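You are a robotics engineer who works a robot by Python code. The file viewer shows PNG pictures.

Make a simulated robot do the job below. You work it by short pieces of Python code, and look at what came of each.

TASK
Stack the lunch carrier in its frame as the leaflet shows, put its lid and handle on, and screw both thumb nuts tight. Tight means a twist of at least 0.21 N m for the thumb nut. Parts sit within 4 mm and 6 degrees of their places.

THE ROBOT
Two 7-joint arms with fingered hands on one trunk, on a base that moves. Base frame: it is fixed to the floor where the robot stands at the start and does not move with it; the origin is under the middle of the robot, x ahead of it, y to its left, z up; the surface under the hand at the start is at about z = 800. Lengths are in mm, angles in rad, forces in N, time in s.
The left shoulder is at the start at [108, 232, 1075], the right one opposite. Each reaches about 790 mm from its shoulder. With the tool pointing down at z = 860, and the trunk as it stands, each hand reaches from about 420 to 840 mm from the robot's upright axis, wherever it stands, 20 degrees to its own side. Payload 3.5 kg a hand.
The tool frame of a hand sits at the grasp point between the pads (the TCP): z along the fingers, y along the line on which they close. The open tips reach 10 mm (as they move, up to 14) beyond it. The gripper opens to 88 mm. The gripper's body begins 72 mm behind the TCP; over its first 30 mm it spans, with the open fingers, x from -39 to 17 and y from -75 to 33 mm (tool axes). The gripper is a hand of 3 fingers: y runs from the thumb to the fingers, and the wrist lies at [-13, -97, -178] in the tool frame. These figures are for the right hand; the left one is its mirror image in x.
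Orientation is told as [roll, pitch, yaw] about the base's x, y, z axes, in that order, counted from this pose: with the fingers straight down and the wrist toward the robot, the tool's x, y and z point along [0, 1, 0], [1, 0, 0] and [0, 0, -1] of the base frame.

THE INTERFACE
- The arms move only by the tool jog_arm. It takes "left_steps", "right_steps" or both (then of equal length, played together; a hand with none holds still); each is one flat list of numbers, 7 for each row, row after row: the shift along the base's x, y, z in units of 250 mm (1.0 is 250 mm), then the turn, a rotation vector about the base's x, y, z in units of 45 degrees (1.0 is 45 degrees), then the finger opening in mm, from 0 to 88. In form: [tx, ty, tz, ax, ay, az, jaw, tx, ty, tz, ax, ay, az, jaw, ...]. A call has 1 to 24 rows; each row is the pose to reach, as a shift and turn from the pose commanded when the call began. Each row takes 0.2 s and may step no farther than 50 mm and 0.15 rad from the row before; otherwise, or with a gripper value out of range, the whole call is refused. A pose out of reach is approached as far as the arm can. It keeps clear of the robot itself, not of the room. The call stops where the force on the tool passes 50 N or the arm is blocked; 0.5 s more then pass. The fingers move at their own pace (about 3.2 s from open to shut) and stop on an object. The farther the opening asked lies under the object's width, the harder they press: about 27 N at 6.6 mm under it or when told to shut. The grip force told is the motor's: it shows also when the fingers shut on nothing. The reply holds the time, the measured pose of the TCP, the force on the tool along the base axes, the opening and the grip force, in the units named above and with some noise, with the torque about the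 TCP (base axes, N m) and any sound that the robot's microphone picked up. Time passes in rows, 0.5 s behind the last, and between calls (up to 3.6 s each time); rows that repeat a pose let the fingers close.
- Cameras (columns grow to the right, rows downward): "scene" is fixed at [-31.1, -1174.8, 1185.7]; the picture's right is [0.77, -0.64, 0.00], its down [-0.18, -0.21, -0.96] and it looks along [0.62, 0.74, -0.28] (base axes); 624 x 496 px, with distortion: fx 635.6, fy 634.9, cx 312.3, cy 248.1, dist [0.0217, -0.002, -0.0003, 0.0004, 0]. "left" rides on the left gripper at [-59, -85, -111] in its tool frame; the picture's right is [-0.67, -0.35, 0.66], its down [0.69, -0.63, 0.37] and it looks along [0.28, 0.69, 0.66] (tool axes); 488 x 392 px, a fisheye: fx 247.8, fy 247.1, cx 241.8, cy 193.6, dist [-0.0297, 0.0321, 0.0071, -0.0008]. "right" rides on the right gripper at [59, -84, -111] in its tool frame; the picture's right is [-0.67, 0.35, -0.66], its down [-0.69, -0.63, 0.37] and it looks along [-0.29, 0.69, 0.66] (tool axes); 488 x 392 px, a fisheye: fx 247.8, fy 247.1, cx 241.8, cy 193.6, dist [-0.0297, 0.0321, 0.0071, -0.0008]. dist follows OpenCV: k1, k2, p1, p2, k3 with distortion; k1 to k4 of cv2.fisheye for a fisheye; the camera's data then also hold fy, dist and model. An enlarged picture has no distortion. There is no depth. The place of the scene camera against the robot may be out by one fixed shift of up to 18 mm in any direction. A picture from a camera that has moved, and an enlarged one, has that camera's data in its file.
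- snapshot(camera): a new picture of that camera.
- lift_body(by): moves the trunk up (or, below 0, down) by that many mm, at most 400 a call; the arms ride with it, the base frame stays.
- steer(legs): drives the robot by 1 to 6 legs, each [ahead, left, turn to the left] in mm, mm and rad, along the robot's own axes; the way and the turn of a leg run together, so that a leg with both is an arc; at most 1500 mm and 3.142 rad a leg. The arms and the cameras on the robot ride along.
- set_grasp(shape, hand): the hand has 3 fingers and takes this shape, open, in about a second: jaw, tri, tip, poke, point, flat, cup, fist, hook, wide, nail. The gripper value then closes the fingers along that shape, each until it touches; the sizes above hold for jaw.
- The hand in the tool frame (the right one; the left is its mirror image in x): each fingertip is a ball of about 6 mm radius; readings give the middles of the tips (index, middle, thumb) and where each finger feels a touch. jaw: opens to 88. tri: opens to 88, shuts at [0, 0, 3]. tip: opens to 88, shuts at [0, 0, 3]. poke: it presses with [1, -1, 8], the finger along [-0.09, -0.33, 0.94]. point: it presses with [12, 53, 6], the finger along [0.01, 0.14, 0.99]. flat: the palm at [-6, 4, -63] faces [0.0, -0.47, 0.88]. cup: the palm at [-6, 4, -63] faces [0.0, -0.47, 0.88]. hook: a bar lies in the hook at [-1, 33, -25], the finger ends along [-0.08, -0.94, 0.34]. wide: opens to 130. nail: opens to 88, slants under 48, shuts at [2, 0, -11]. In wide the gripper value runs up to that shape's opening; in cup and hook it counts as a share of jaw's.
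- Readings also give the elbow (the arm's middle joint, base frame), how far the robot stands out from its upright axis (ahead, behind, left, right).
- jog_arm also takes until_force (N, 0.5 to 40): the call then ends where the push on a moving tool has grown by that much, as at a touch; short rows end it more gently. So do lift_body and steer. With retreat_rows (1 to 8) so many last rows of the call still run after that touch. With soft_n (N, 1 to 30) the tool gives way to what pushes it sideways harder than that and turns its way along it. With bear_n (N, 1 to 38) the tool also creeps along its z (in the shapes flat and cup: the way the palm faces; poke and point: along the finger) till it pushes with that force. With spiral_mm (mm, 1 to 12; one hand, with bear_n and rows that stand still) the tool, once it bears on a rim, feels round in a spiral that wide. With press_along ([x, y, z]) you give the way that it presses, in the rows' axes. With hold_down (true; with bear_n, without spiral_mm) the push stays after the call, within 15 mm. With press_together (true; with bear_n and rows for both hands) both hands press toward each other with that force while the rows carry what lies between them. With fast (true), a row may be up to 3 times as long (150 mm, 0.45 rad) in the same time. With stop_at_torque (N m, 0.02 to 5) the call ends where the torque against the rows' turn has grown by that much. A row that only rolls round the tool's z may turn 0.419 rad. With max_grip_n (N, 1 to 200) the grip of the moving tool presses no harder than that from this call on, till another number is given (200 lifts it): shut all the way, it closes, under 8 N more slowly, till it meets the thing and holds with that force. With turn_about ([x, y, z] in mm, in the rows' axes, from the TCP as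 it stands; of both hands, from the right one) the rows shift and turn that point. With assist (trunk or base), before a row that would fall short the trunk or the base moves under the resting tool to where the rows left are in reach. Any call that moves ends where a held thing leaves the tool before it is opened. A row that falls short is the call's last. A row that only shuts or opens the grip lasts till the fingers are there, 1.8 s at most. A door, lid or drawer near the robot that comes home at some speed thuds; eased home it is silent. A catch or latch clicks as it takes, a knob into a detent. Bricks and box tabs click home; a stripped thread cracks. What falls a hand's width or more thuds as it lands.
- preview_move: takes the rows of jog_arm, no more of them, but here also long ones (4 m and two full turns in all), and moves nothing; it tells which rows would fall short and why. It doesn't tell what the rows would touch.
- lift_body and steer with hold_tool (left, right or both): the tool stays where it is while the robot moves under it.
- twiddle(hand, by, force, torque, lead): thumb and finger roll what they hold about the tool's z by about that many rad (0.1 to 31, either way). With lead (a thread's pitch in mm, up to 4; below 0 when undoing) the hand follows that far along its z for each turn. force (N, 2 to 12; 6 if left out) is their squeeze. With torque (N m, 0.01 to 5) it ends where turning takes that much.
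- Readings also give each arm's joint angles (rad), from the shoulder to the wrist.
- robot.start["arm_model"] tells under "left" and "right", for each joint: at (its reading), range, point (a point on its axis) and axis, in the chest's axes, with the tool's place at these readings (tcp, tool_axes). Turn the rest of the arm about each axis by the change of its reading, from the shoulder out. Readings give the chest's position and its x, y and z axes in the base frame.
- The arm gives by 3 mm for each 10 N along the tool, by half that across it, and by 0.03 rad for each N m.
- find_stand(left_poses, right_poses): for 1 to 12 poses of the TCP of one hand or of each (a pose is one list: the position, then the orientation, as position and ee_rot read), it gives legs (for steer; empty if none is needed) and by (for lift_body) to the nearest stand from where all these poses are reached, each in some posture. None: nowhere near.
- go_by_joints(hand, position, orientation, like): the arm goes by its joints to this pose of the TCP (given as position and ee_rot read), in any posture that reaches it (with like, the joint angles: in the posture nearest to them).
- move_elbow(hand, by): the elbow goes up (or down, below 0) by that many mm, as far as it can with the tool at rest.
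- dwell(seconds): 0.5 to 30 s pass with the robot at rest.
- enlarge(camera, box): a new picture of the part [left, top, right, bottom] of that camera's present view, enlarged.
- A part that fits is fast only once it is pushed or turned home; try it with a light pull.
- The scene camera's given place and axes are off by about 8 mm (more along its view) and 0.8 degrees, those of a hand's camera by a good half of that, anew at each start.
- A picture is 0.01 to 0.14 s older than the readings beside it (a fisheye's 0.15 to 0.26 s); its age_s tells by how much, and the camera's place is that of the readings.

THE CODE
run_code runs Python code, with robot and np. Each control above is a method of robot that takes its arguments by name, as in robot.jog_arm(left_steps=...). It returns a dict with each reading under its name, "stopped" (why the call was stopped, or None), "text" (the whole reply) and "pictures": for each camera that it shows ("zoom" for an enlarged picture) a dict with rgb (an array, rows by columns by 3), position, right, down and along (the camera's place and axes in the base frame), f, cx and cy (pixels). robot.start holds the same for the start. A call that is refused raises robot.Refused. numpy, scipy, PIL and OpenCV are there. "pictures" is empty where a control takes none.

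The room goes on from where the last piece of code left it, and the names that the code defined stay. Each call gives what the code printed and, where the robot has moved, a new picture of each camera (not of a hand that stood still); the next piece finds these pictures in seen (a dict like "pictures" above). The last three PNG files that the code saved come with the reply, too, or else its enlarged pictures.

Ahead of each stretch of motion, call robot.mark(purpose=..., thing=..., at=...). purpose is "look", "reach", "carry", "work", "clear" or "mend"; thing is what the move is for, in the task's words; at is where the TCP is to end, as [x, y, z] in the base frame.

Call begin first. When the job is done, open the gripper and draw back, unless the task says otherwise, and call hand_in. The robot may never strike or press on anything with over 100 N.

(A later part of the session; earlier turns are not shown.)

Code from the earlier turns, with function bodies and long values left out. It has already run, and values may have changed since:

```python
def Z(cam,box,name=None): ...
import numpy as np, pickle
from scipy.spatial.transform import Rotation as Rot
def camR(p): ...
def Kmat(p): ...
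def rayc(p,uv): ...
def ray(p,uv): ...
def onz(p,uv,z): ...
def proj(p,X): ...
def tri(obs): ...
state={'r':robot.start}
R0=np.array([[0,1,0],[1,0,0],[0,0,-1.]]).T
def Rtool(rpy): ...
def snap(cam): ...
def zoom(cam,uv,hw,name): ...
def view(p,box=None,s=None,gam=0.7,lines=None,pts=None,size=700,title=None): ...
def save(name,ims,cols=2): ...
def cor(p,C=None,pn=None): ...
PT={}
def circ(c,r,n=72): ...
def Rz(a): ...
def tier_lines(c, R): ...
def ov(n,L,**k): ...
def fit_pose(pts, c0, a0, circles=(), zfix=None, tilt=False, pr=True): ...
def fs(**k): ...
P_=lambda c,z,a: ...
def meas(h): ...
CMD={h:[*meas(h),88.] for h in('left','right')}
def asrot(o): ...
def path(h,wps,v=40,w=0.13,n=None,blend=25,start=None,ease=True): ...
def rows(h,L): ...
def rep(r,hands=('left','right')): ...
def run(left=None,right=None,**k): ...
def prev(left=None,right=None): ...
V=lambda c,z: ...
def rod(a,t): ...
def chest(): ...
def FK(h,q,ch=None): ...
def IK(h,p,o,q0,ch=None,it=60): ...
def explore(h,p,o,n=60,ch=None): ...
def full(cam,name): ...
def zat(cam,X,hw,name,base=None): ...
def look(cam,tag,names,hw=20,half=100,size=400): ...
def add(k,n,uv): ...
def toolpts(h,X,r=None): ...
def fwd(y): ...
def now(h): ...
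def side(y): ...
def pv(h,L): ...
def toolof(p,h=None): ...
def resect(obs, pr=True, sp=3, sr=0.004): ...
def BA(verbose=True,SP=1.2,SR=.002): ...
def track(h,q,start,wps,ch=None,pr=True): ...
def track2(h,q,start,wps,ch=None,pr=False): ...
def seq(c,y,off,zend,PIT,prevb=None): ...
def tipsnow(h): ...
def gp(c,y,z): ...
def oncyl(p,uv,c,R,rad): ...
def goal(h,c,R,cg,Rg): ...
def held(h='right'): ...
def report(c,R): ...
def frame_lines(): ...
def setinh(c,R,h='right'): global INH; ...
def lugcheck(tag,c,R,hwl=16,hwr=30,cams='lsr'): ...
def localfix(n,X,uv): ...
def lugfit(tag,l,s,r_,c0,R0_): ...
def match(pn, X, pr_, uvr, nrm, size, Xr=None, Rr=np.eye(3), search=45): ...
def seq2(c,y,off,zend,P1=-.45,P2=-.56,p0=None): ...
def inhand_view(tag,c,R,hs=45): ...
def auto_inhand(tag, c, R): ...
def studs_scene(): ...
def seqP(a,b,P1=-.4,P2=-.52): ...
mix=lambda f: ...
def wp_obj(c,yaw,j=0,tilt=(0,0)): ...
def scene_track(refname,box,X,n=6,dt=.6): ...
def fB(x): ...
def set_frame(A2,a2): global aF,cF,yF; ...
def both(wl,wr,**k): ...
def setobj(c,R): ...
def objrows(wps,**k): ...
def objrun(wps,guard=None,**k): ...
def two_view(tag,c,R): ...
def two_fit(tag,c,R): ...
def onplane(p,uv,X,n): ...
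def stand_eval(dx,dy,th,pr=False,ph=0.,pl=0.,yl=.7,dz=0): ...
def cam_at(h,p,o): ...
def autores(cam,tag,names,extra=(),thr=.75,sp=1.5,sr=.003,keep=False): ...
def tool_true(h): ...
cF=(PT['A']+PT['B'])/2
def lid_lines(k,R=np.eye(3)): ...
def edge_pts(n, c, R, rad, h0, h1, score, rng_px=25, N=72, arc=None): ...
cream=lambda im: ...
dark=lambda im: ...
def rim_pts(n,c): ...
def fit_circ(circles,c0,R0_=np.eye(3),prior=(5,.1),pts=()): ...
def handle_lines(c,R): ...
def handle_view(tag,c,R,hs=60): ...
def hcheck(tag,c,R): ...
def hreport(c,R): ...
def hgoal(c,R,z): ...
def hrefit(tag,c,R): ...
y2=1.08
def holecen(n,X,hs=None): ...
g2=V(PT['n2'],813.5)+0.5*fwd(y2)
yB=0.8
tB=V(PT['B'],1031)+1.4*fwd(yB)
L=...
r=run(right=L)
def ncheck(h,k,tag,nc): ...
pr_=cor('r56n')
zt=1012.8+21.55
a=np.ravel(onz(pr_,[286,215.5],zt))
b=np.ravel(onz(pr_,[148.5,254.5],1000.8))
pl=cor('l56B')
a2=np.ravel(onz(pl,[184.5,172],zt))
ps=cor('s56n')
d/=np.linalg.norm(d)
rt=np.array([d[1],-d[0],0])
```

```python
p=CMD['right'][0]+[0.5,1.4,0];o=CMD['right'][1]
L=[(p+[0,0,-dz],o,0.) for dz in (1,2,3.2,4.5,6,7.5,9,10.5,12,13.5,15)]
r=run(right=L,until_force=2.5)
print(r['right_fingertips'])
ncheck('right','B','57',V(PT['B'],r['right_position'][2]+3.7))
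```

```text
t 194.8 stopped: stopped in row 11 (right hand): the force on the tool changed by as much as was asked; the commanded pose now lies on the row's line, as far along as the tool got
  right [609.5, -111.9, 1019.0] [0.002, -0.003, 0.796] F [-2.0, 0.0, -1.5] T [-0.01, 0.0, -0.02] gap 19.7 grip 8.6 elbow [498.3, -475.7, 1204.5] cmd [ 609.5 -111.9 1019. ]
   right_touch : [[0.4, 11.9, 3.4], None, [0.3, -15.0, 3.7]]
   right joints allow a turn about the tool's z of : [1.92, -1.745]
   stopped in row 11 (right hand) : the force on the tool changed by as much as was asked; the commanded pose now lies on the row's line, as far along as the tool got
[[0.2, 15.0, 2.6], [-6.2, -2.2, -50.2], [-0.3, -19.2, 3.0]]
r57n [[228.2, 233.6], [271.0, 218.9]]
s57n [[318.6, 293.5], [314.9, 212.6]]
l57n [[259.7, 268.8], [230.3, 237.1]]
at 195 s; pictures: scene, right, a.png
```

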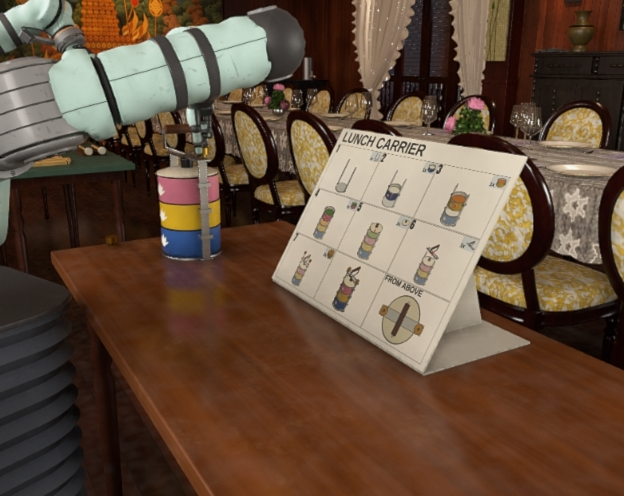

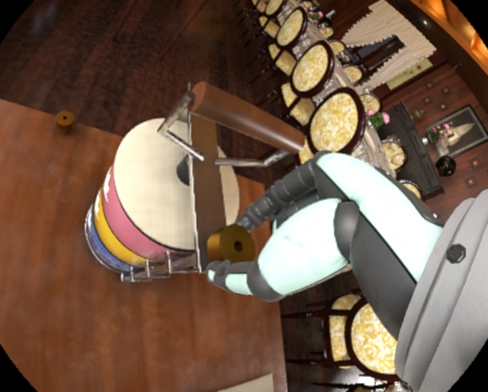

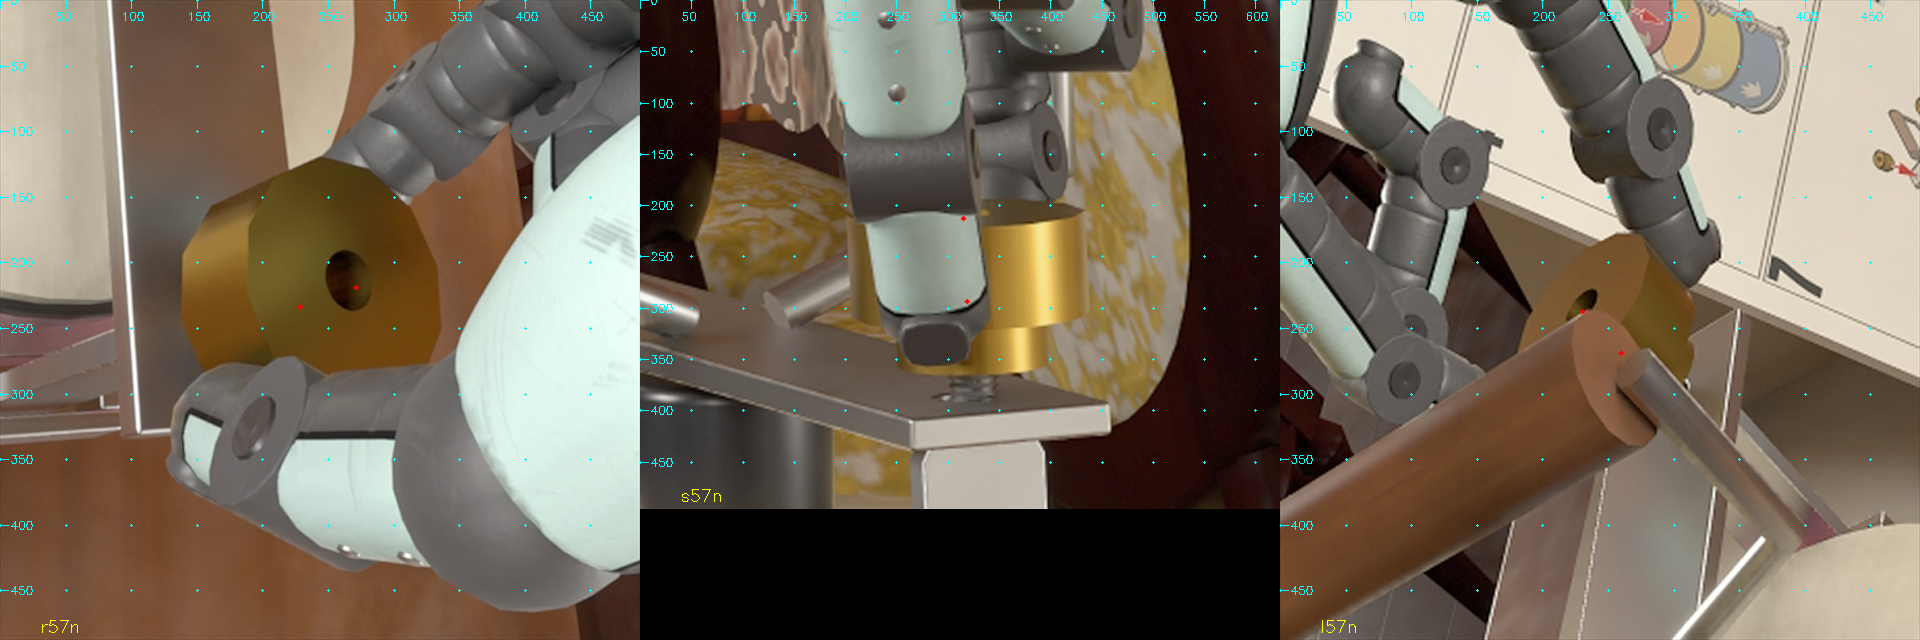

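```python
robot.mark(purpose='work',thing='thumb nut',at=[609.2,-112,1015])
r=robot.twiddle(hand='right',by=6.3,force=6,torque=0.28,lead=1.2);state['r']=r;CMD['right']=[*meas('right'),r['right_finger_gap']]
print(r['text'])
ncheck('right','B','58',V(PT['B'],1022.7))
```

```text
time_s: 217.2
left_position: [531.6, 190.5, 1100.7]
left_ee_rot: [0.004, 0.001, -1.031]
left_ft_force: [-0.3, 0.5, 0.0]
left_ft_torque: [-0.02, 0.0, 0.0]
left_finger_gap: 49.2
left_grasp_force: 0.1
left_shape: jaw
left_fingertips: [[-4.9, 30.8, 3.9], [10.8, 30.7, 3.1], [0.7, -32.5, 2.4]]
left_joint angles: [1.417, 1.328, -0.67, 1.48, 2.618, -1.85, -0.075]
left_elbow: [235.4, 321.4, 1153.5]
right_position: [610.0, -112.5, 1017.4]
right_ee_rot: [0.002, -0.003, 0.796]
right_ft_force: [-0.7, -0.4, 0.7]
right_ft_torque: [0.0, 0.03, 0.02]
right_finger_gap: 23.5
right_grasp_force: 0.2
right_shape: tip
right_fingertips: [[6.5, 19.7, 2.4], [-7.8, -3.1, -43.0], [-7.7, -21.3, 2.7]]
right_joint angles: [1.866, 0.948, -1.363, 1.829, 1.7, -1.241, 1.18]
right_elbow: [497.2, -477.2, 1201.6]
trunk travel left (down, up): [-190.0, 264.0]
robot x, y, heading: [78.6, -200.6, 0.221]
stands out: [580.0, 259.0, 543.0, 422.0]
chest position: [105.0, -194.2, 1110.4]
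chest axes: [[0.9581, 0.2164, -0.1879], [-0.2205, 0.9754, -0.0008], [0.1831, 0.0422, 0.9822]]
fingers rolled: 6.301
strokes: 11
r58n [[227.5, 233.6], [271.1, 219.1]]
s58n [[318.6, 293.5], [314.9, 212.6]]
l58n [[259.7, 268.1], [230.3, 236.3]]
at 217 s; pictures: scene, right, a.png
```

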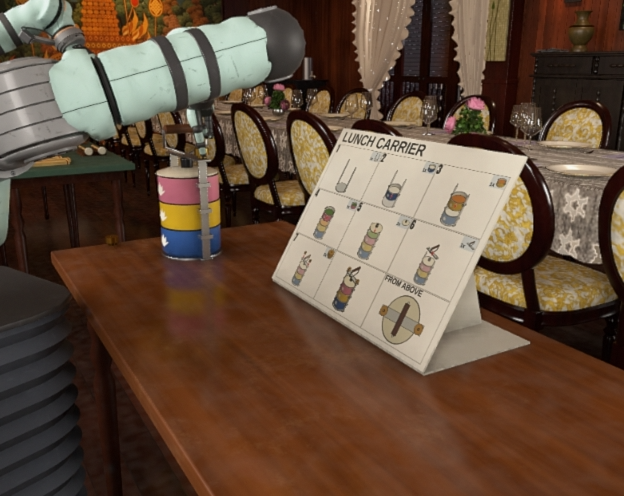

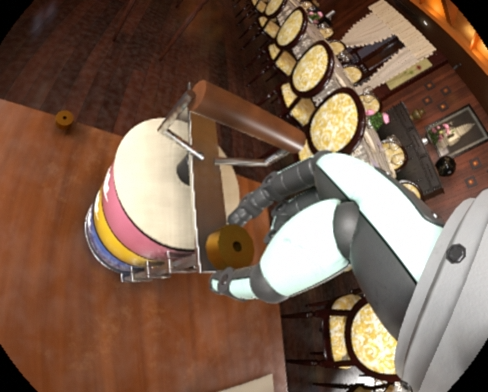

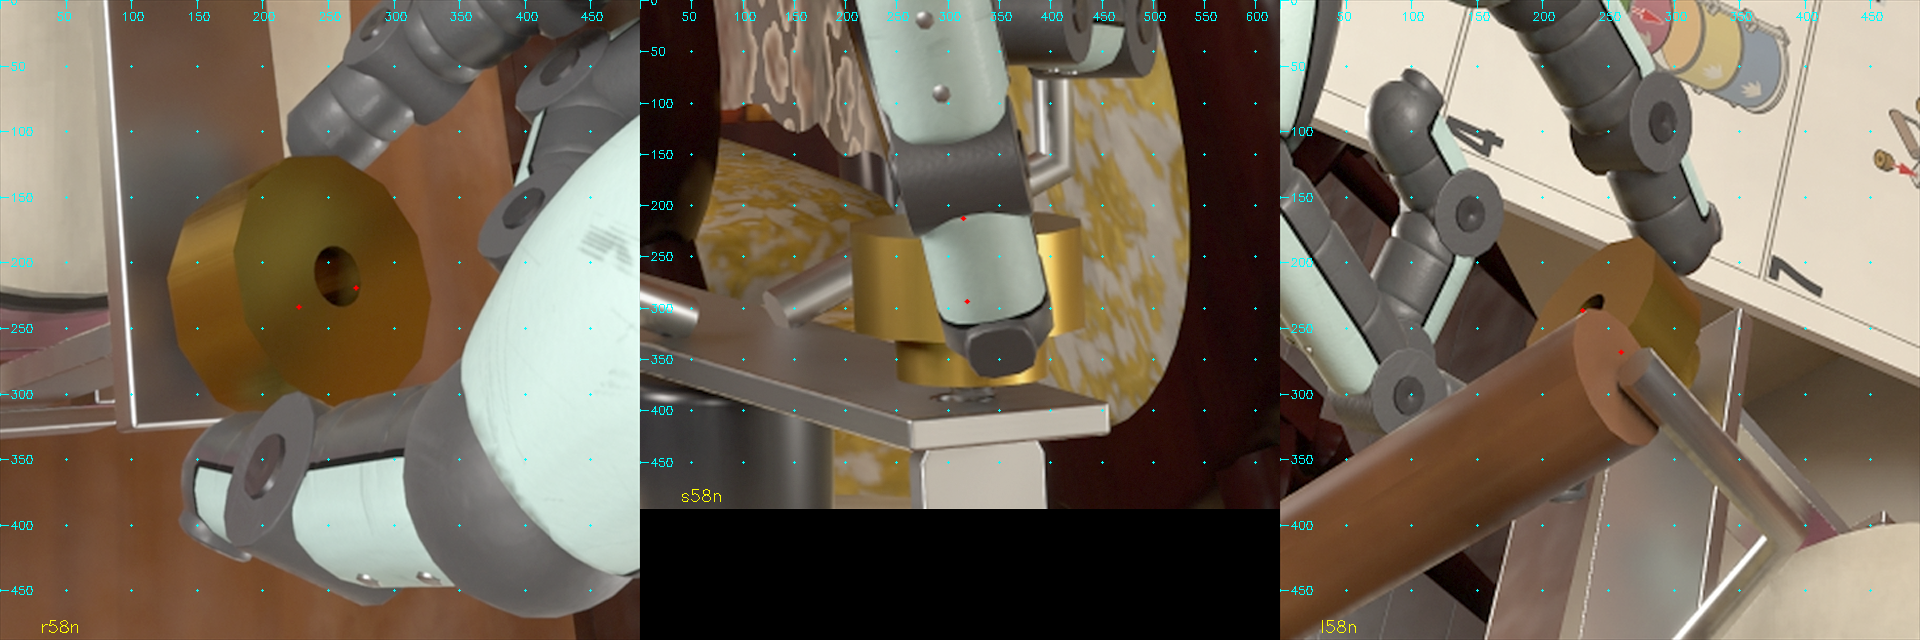

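```python
def tw(h,**k):
    r=robot.twiddle(hand=h,**k);state['r']=r;CMD[h]=[*meas(h),r[h+'_finger_gap']];rep(r,[h]);print(r[h+'_fingertips']);print(r['text'].split('chest axes')[1].split('\n',1)[1]);return r
r=tw('right',by=10,force=6,torque=0.28,lead=1.3)
ncheck('right','B','59',V(PT['B'],1022.7))
```

```text
t 251.8 stopped: None
  right [609.6, -113.0, 1016.6] [0.002, -0.003, 0.796] F [0.9, 0.4, 0.3] T [0.0, -0.01, 0.02] gap 26.9 grip 0.0 elbow [497.1, -477.6, 1201.4] cmd [ 609.6 -113.  1016.6]
   left_mean force : [-0.09, 0.04, 0.03]
   right_mean force : [-1.09, -1.11, 0.34]
   fingers rolled : 9.983
   strokes : 16
[[6.9, 20.1, 3.1], [-6.7, -2.0, -41.7], [-5.8, -21.3, 3.5]]
fingers rolled: 9.983
strokes: 16
r59n [[224.1, 231.2], [268.2, 216.0]]
s59n [[318.6, 293.5], [314.9, 212.6]]
l59n [[260.1, 268.1], [230.7, 236.3]]
at 252 s; pictures: scene, a.png
```

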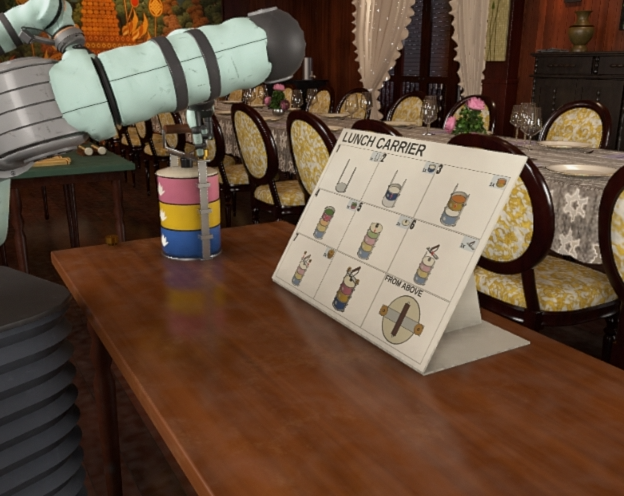

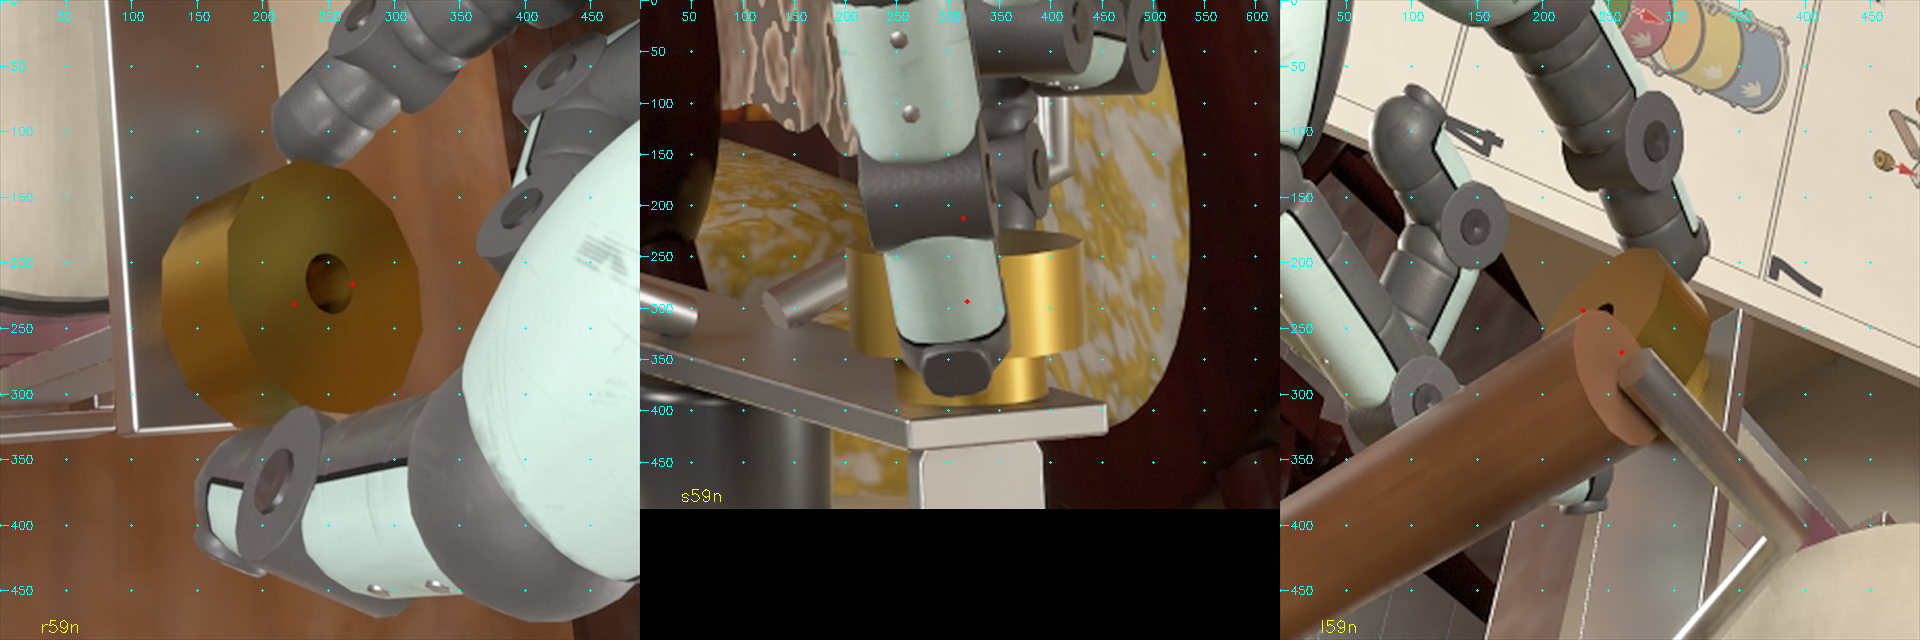

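```python
r=tw('right',by=1.8,force=8,torque=0.28,lead=1.3)
ncheck('right','B','60',V(PT['B'],1022.7))
```

```text
t 263.1 stopped: None
  right [609.7, -110.9, 1016.6] [0.002, -0.003, 0.796] F [-0.7, -0.5, 0.4] T [0.05, -0.01, 0.0] gap 25.4 grip 0.1 elbow [498.5, -476.2, 1198.7] cmd [ 609.7 -110.9 1016.6]
   left_mean force : [-0.06, -0.05, -0.11]
   right_mean force : [0.2, -0.32, 0.17]
   fingers rolled : 1.85
   strokes : 4
[[5.4, 19.4, 4.1], [-6.8, -2.4, -41.6], [-5.8, -21.3, 3.5]]
fingers rolled: 1.85
strokes: 4
r60n [[225.6, 232.3], [269.7, 217.7]]
s60n [[318.6, 293.5], [314.9, 212.6]]
l60n [[259.7, 268.1], [230.3, 236.3]]
at 263 s; pictures: scene, a.png
```

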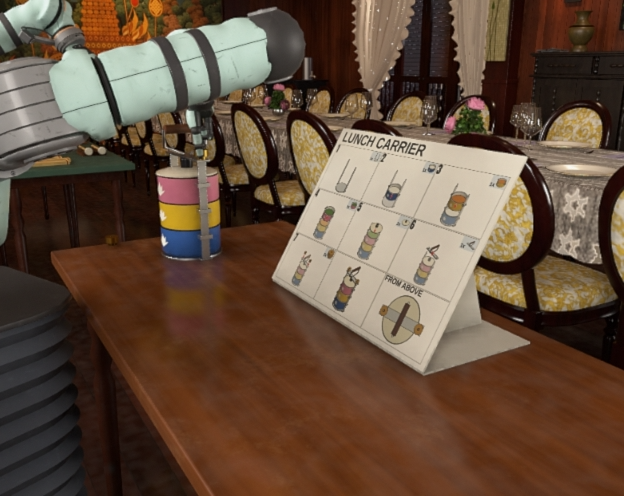

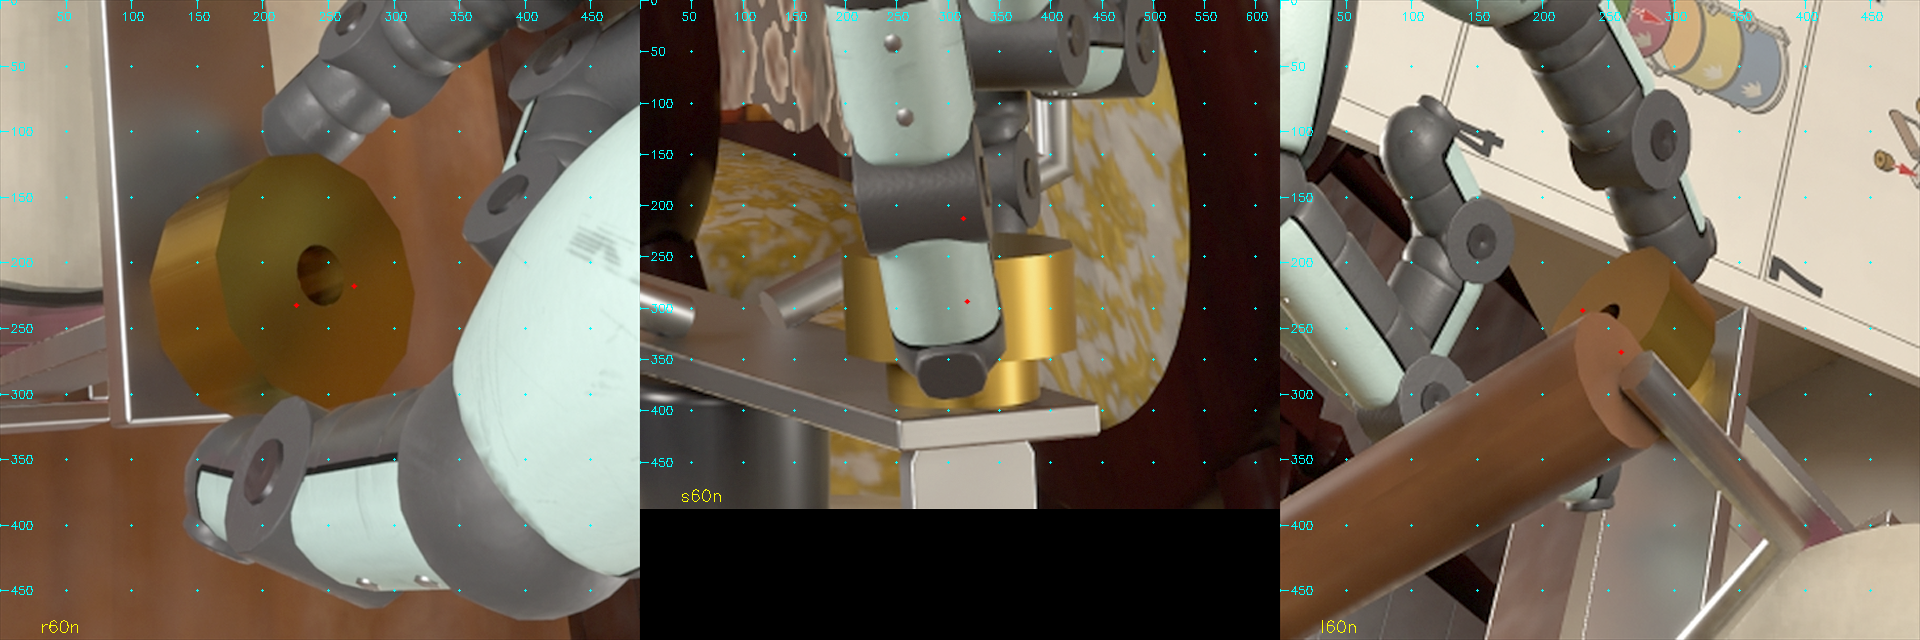

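```python
zat('scene',V(cF,900),70,'s60w');zat('left',PT['A'],18,'l60A')
r=tw('right',by=1.2,force=10,torque=0.28,lead=1.0)
ncheck('right','B','61',V(PT['B'],1022.7))
zat('scene',V(cF,900),70,'s61w');zat('left',PT['A'],18,'l61A')
save('b.png',[view(n,size=480,pts=proj(cor(n),[PT['A'],PT['B']])) for n in('s60w','s61w','l60A','l61A')],4)
```

```text
t 272.2 stopped: None
  right [610.3, -112.1, 1015.6] [0.002, -0.003, 0.796] F [0.1, -1.9, -0.2] T [0.04, 0.0, 0.0] gap 27.5 grip 0.0 elbow [498.5, -476.2, 1198.7] cmd [ 610.3 -112.1 1015.6]
   left_mean force : [0.26, 0.08, 0.06]
   right_mean force : [-0.7, -2.74, -0.05]
   right_touch : [None, None, [-4.1, -15.8, 2.4]]
   fingers rolled : 1.152
   strokes : 3
[[5.8, 19.3, 3.6], [-8.1, -2.4, -41.8], [-8.7, -21.0, 2.8]]
fingers rolled: 1.152
strokes: 3
r61n [[223.8, 229.7], [268.1, 215.0]]
s61n [[318.6, 293.5], [314.9, 212.6]]
l61n [[259.8, 268.2], [230.4, 236.5]]
at 272 s; pictures: scene, a.png, b.png
```

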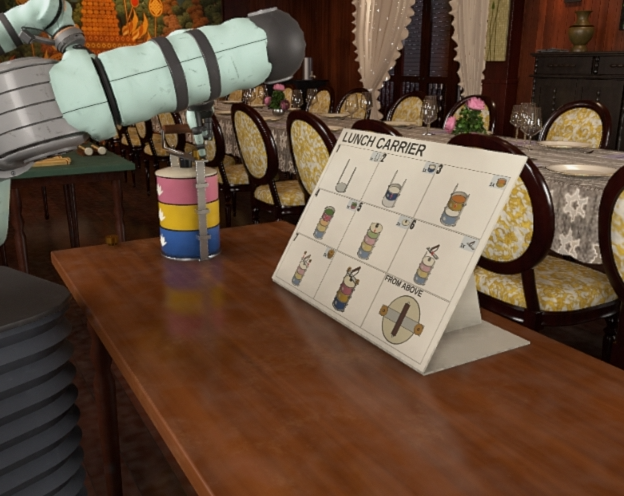

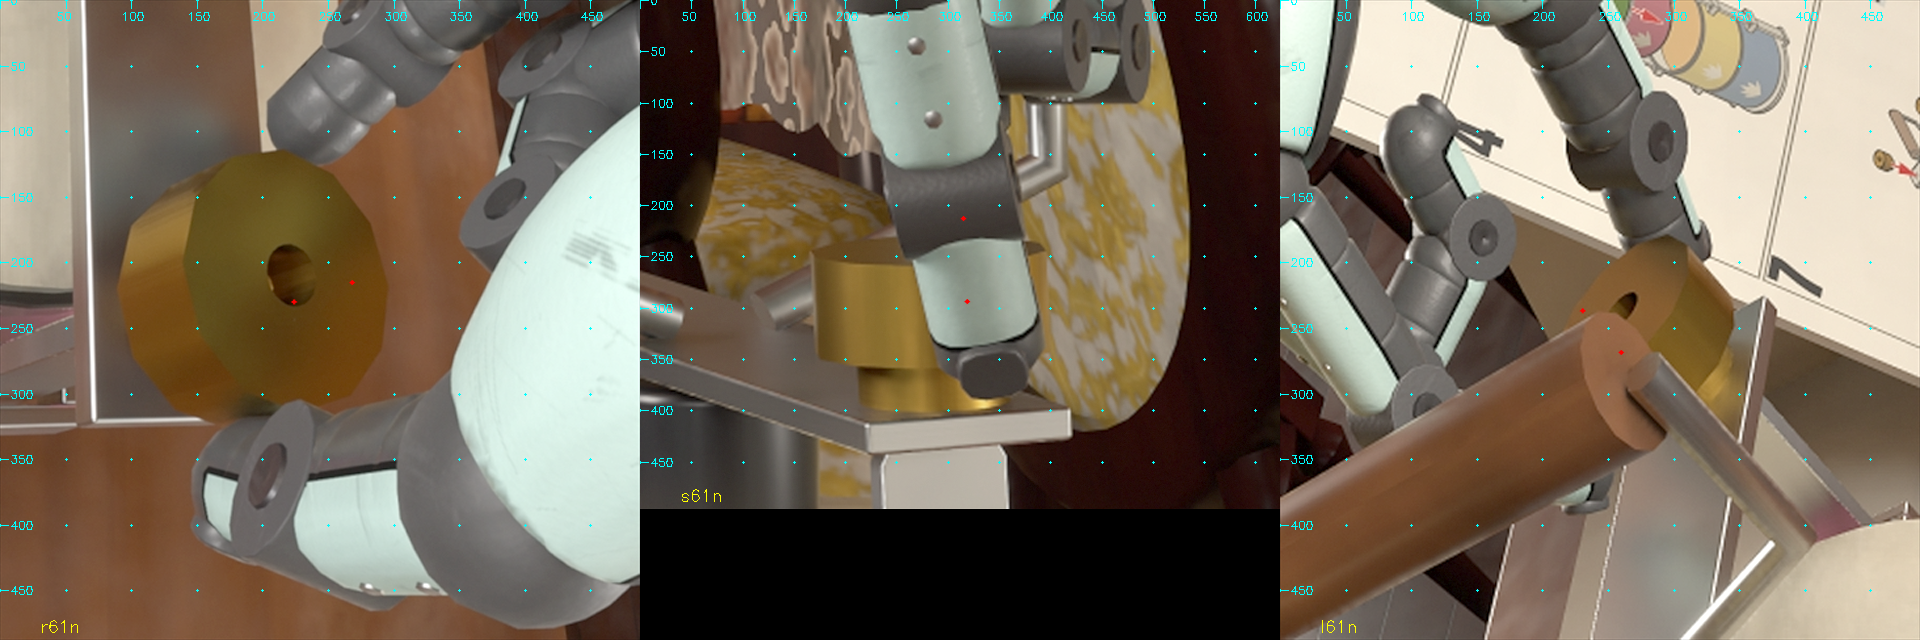

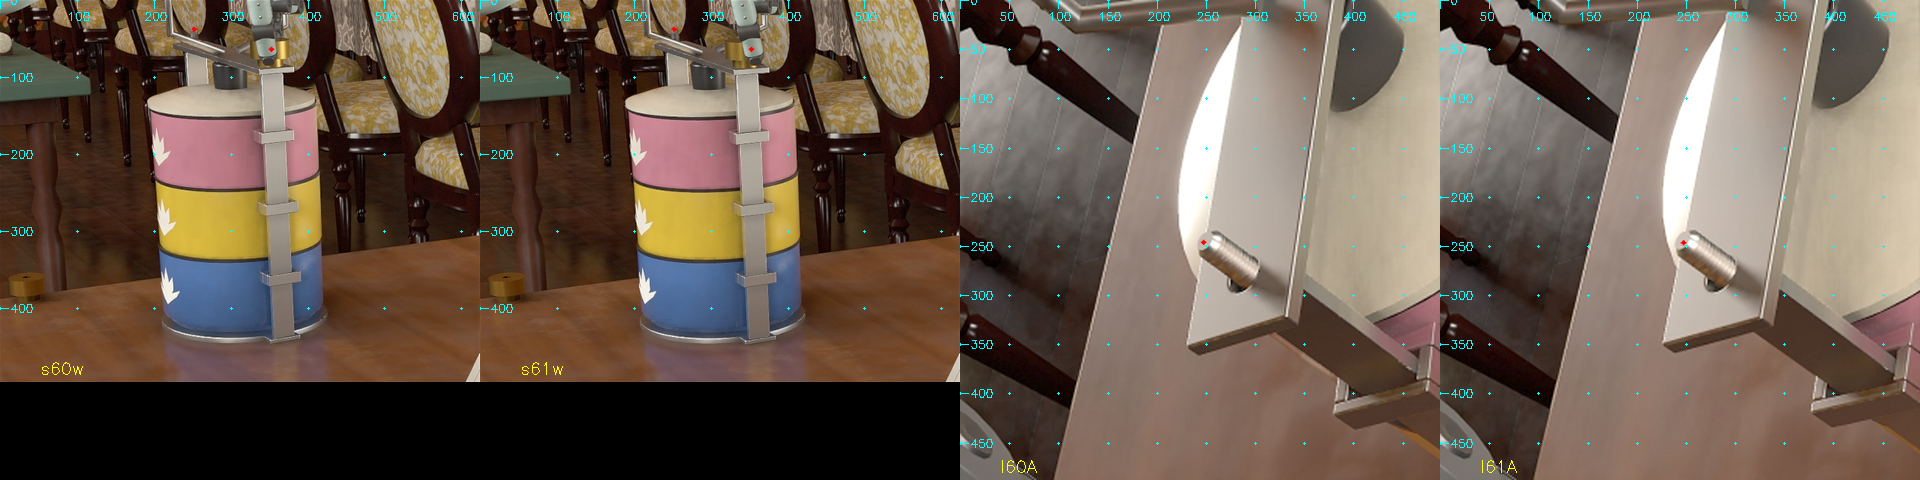

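```python
def intool(n,uv,zt):
    # point seen at uv, in the tool frame of the hand that carries the camera, on the plane tool z = zt
    p=cor(n);Rt=Rot.from_euler('xyz',p['rpy']).as_matrix()@R0
    o=Rt.T@(p['position']-p['tcp']);d=Rt.T@ray(p,uv)[0];return o+d*(zt-o[2])/d[2],o
for n,uv in(('r55n2',[232.4,236.6]),('r56n',[286,215.5]),('r57n',[265.5,213.5]),('r58n',[257,210.5]),('r59n',[251,216]),('r60n',[244,209.5]),('r61n',[221.5,209.5])): print(n,*intool(n,uv,-4.0))
save('a.png',[view(n,box=[80,100,340,360],s=2.3) for n in('r59n','r60n','r61n')],3)
save('b.png',[view(n,box=[150,200,470,460],s=2) for n in('s59n','s60n','s61n')],3)
```

```text
r55n2 [ 0.05 -1.11 -4.  ] [  60.95  -81.21 -111.42]
r56n [ 0.32 -1.78 -4.  ] [  60.45  -80.24 -109.55]
r57n [ 1.04 -2.98 -4.  ] [  61.1   -81.15 -109.85]
r58n [ 2.38 -2.32 -4.  ] [  61.94  -79.73 -109.74]
r59n [ 1.85 -2.53 -4.  ] [  61.08  -79.46 -109.05]
r60n [ 2.25 -4.05 -4.  ] [  61.37  -80.44 -109.45]
r61n [ 5.8  -5.63 -4.  ] [  62.5   -80.29 -109.95]
at 272 s; pictures: a.png, b.png
```

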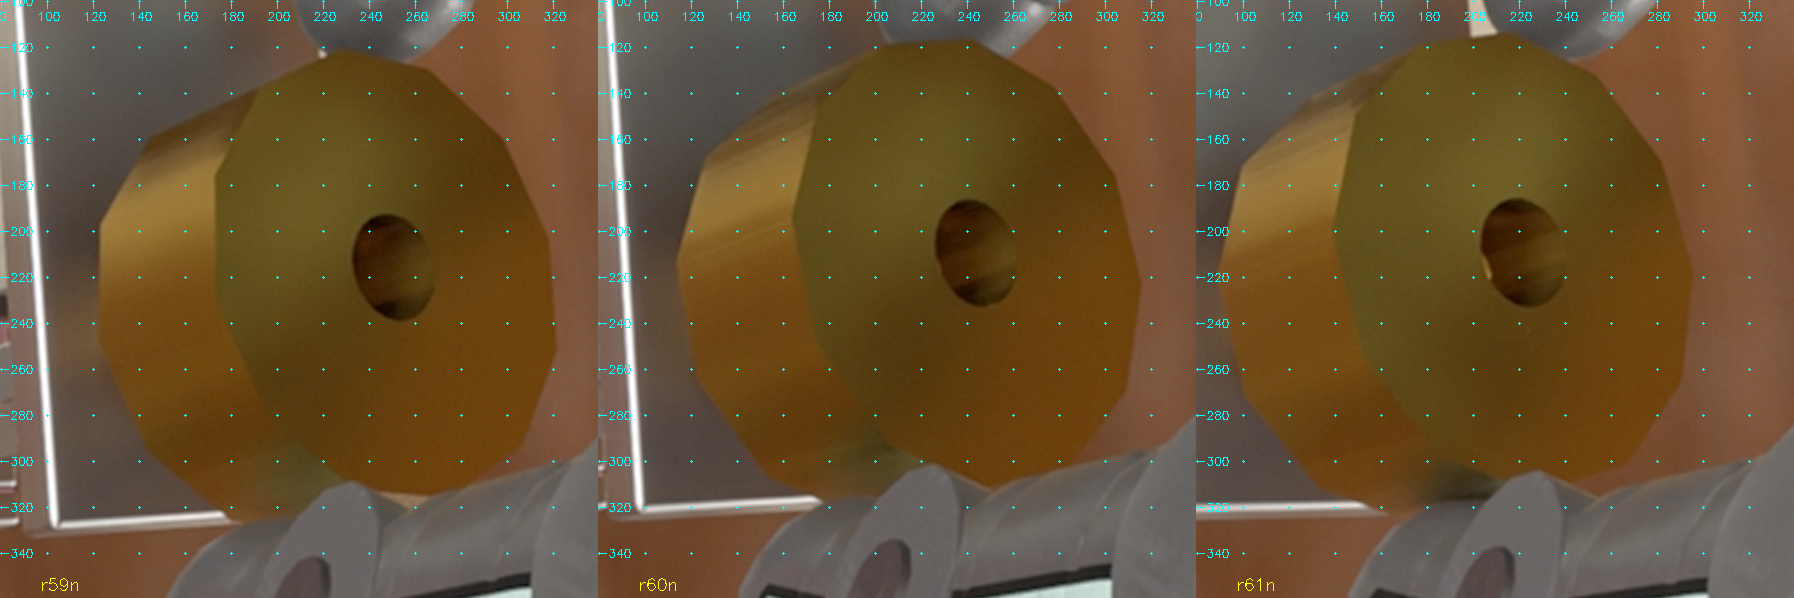

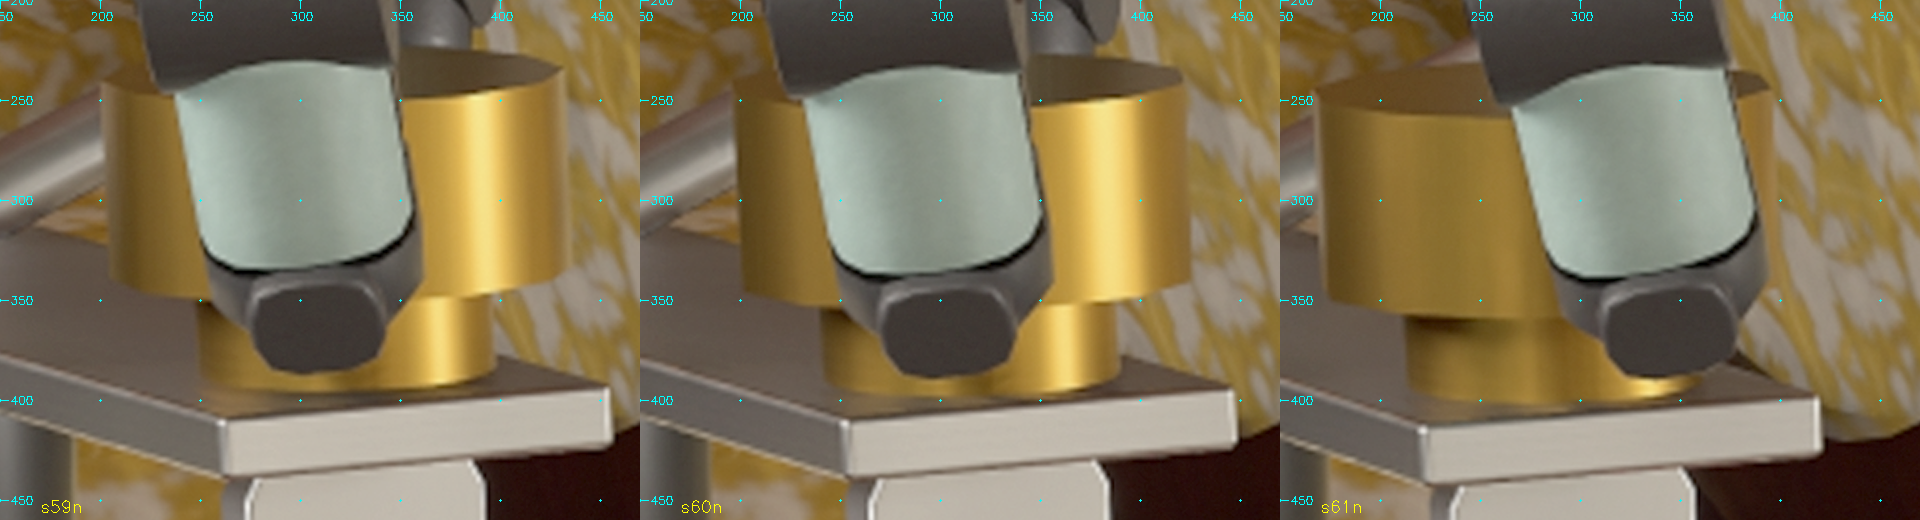

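```python
pm=np.array([609.8,-112.0,1015.9]);oB=asrot(yB)
# nut in the tool frame now (3.4,-5.2); wanted in jaw (-1.5,-1.0)
gB=pm+(3.4+1.5)*side(yB)+(-5.2+1.0)*fwd(yB)+[0,0,0.3];print(gB)
robot.mark(purpose='reach',thing='thumb nut',at=gB.tolist())
r=robot.set_grasp(shape='jaw',hand='right');CMD['right']=[pm,oB,88.];rep(r,['right']);print(r['right_fingertips'])
L=path('right',[(gB,oB,38)],n=4);L=[(a,b,38.) for a,b,c in L]+[(gB,oB,38.)]*3
r=run(right=L);print(r['right_fingertips'])
ncheck('right','B','62',V(PT['B'],1022.7))
```

```text
[ 603.36 -111.6  1016.2 ]
t 273.1 stopped: None
  right [610.3, -112.0, 1015.7] [0.002, -0.003, 0.796] F [-0.1, 0.5, 0.4] T [0.03, 0.01, -0.02] gap 80.6 grip 0.0 elbow [498.5, -476.2, 1198.7] cmd [ 609.8 -112.  1015.9]
[[4.6, 46.1, 3.5], [-10.4, 44.9, 4.1], [-0.2, -47.5, 1.6]]
t 275.0 stopped: None
  right [602.5, -111.3, 1014.1] [0.002, -0.003, 0.796] F [0.2, 0.4, 0.1] T [0.04, -0.03, 0.0] gap 38.5 grip 0.0 elbow [499.9, -474.5, 1202.7] cmd [ 603.36 -111.6  1016.2 ]
   left_mean force : [0.1, -0.15, -0.01]
   right_mean force : [-0.01, 0.15, 0.3]
   right joints allow a turn about the tool's z of : [1.92, -1.745]
[[5.3, 24.4, 4.4], [-9.3, 25.3, 3.5], [-0.1, -26.0, 1.4]]
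r62n [[216.8, 234.0], [261.7, 219.3]]
s62n [[318.6, 293.5], [314.9, 212.6]]
l62n [[259.9, 267.6], [230.5, 235.9]]
at 275 s; pictures: scene, right, a.png
```

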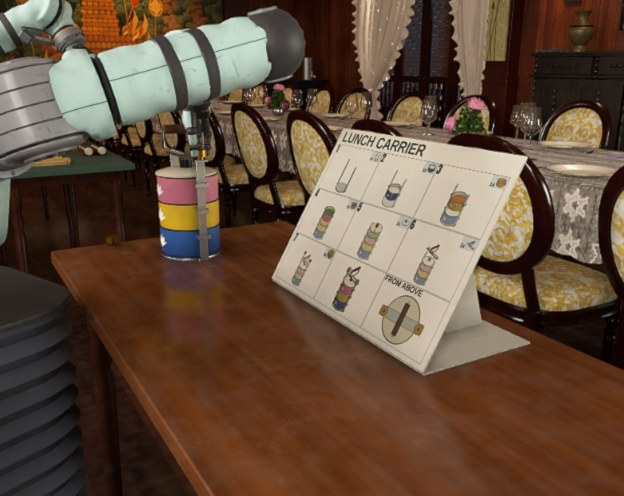

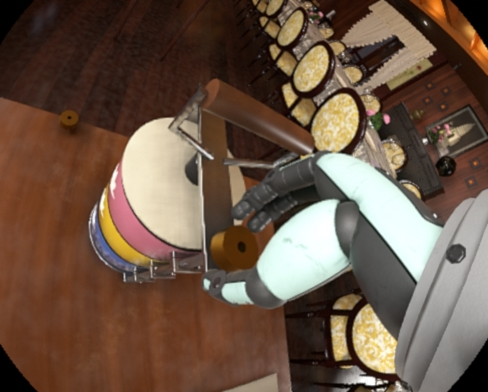

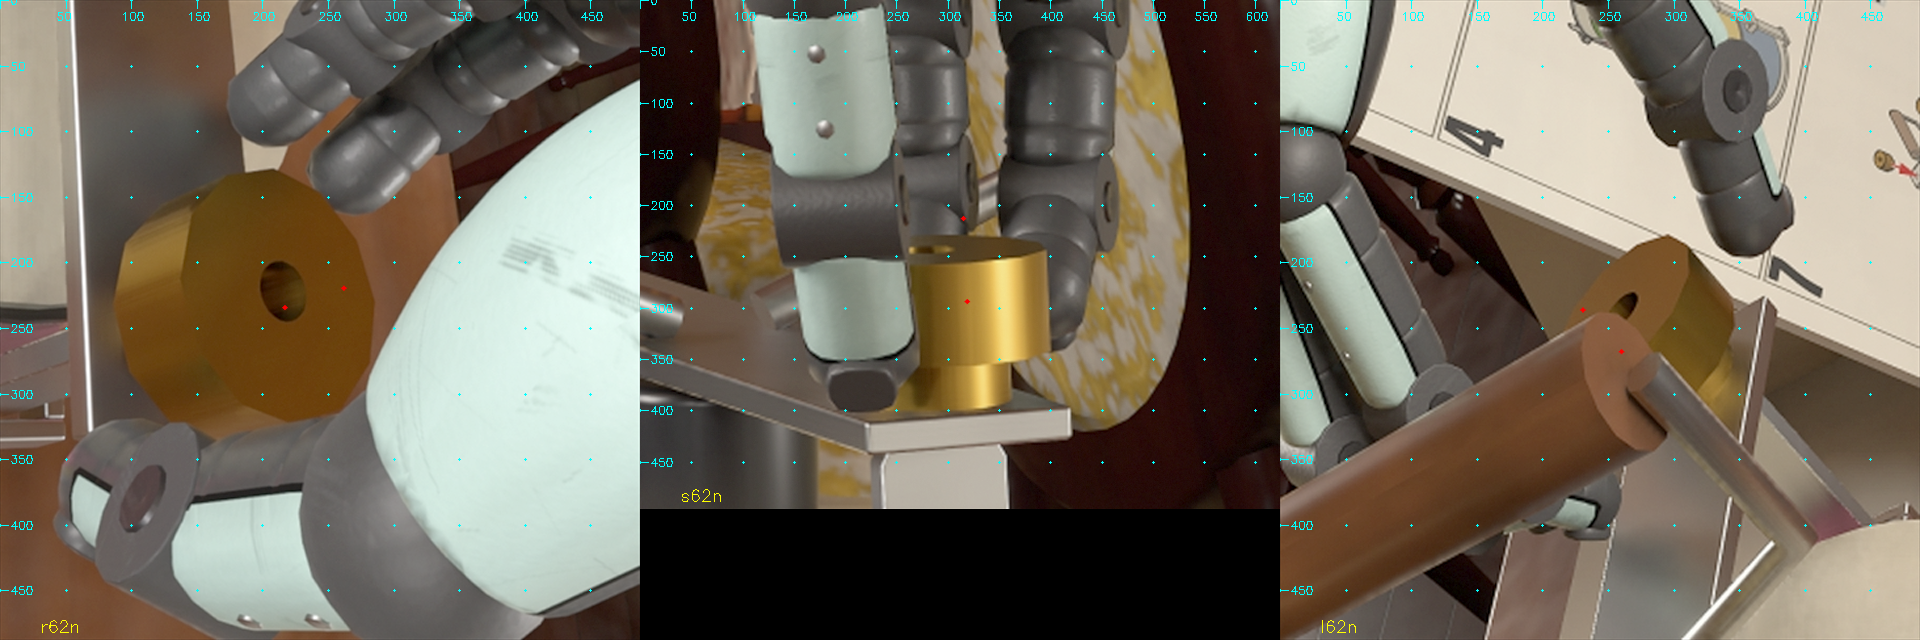

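```python
a,o_=intool('r62n',[215.5,222],-4.5);print(a,o_,'nut in tool',intool('r62n',[215.5,222],-4.5+(o_[2]+109.9))[0]-(o_-[61.2,-80.3,-109.9]))
r=run(right=[(gB,oB,0.)],max_grip_n=15);print(r['right_fingertips'])
autores('left','l63',['Lbl','Li1','Li2','Lbr','n1'],thr=.93,sp=3,sr=.004)
zat('left',PT['A'],14,'l63A');zat('scene',(PT['A']+PT['B'])/2,28,'s63');zat('right',PT['B'],55,'r63')
save('a.png',[view('l63A',box=[170,170,330,330],s=4,pts=proj(cor('l63A'),PT['A'])),view('s63',size=640,pts=proj(cor('s63'),[PT['A'],PT['B']])),view('r63',size=640)],3)
```

```text
[-1.28 -1.18 -4.5 ] [  61.36  -80.3  -110.45] nut in tool [-1.12 -1.59 -4.5 ]
t 276.5 stopped: None
  right [602.3, -110.8, 1014.1] [0.002, -0.003, 0.796] F [0.2, 1.3, -0.4] T [0.02, 0.02, -0.02] gap 19.5 grip 15.1 elbow [499.9, -474.5, 1202.7] cmd [ 603.36 -111.6  1016.2 ]
   left_mean force : [0.0, -0.23, -0.06]
   right_mean force : [0.24, 0.72, 0.08]
   right_touch : [[4.5, 11.2, 2.6], [-8.2, 12.6, 3.2], [0.5, -15.1, 2.4]]
   right joints allow a turn about the tool's z of : [1.92, -1.745]
[[5.9, 14.2, 2.8], [-9.9, 14.3, 2.5], [0.9, -18.3, 2.0]]
Lbl 0.95 [ 0.28 -3.58]; Li1 0.98 [-1.18 -4.51]; Li2 0.99 [-1.04 -4.59]; Lbr 0.99 [-1.48 -3.82]; n1 0.99 [ 4.18 -2.27]; 
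shift(base) [ 1.39 -0.42  0.37] rot deg [ 0.12  0.06 -0.04] res 0.17450097298740275
at 276 s; pictures: scene, right, a.png
```

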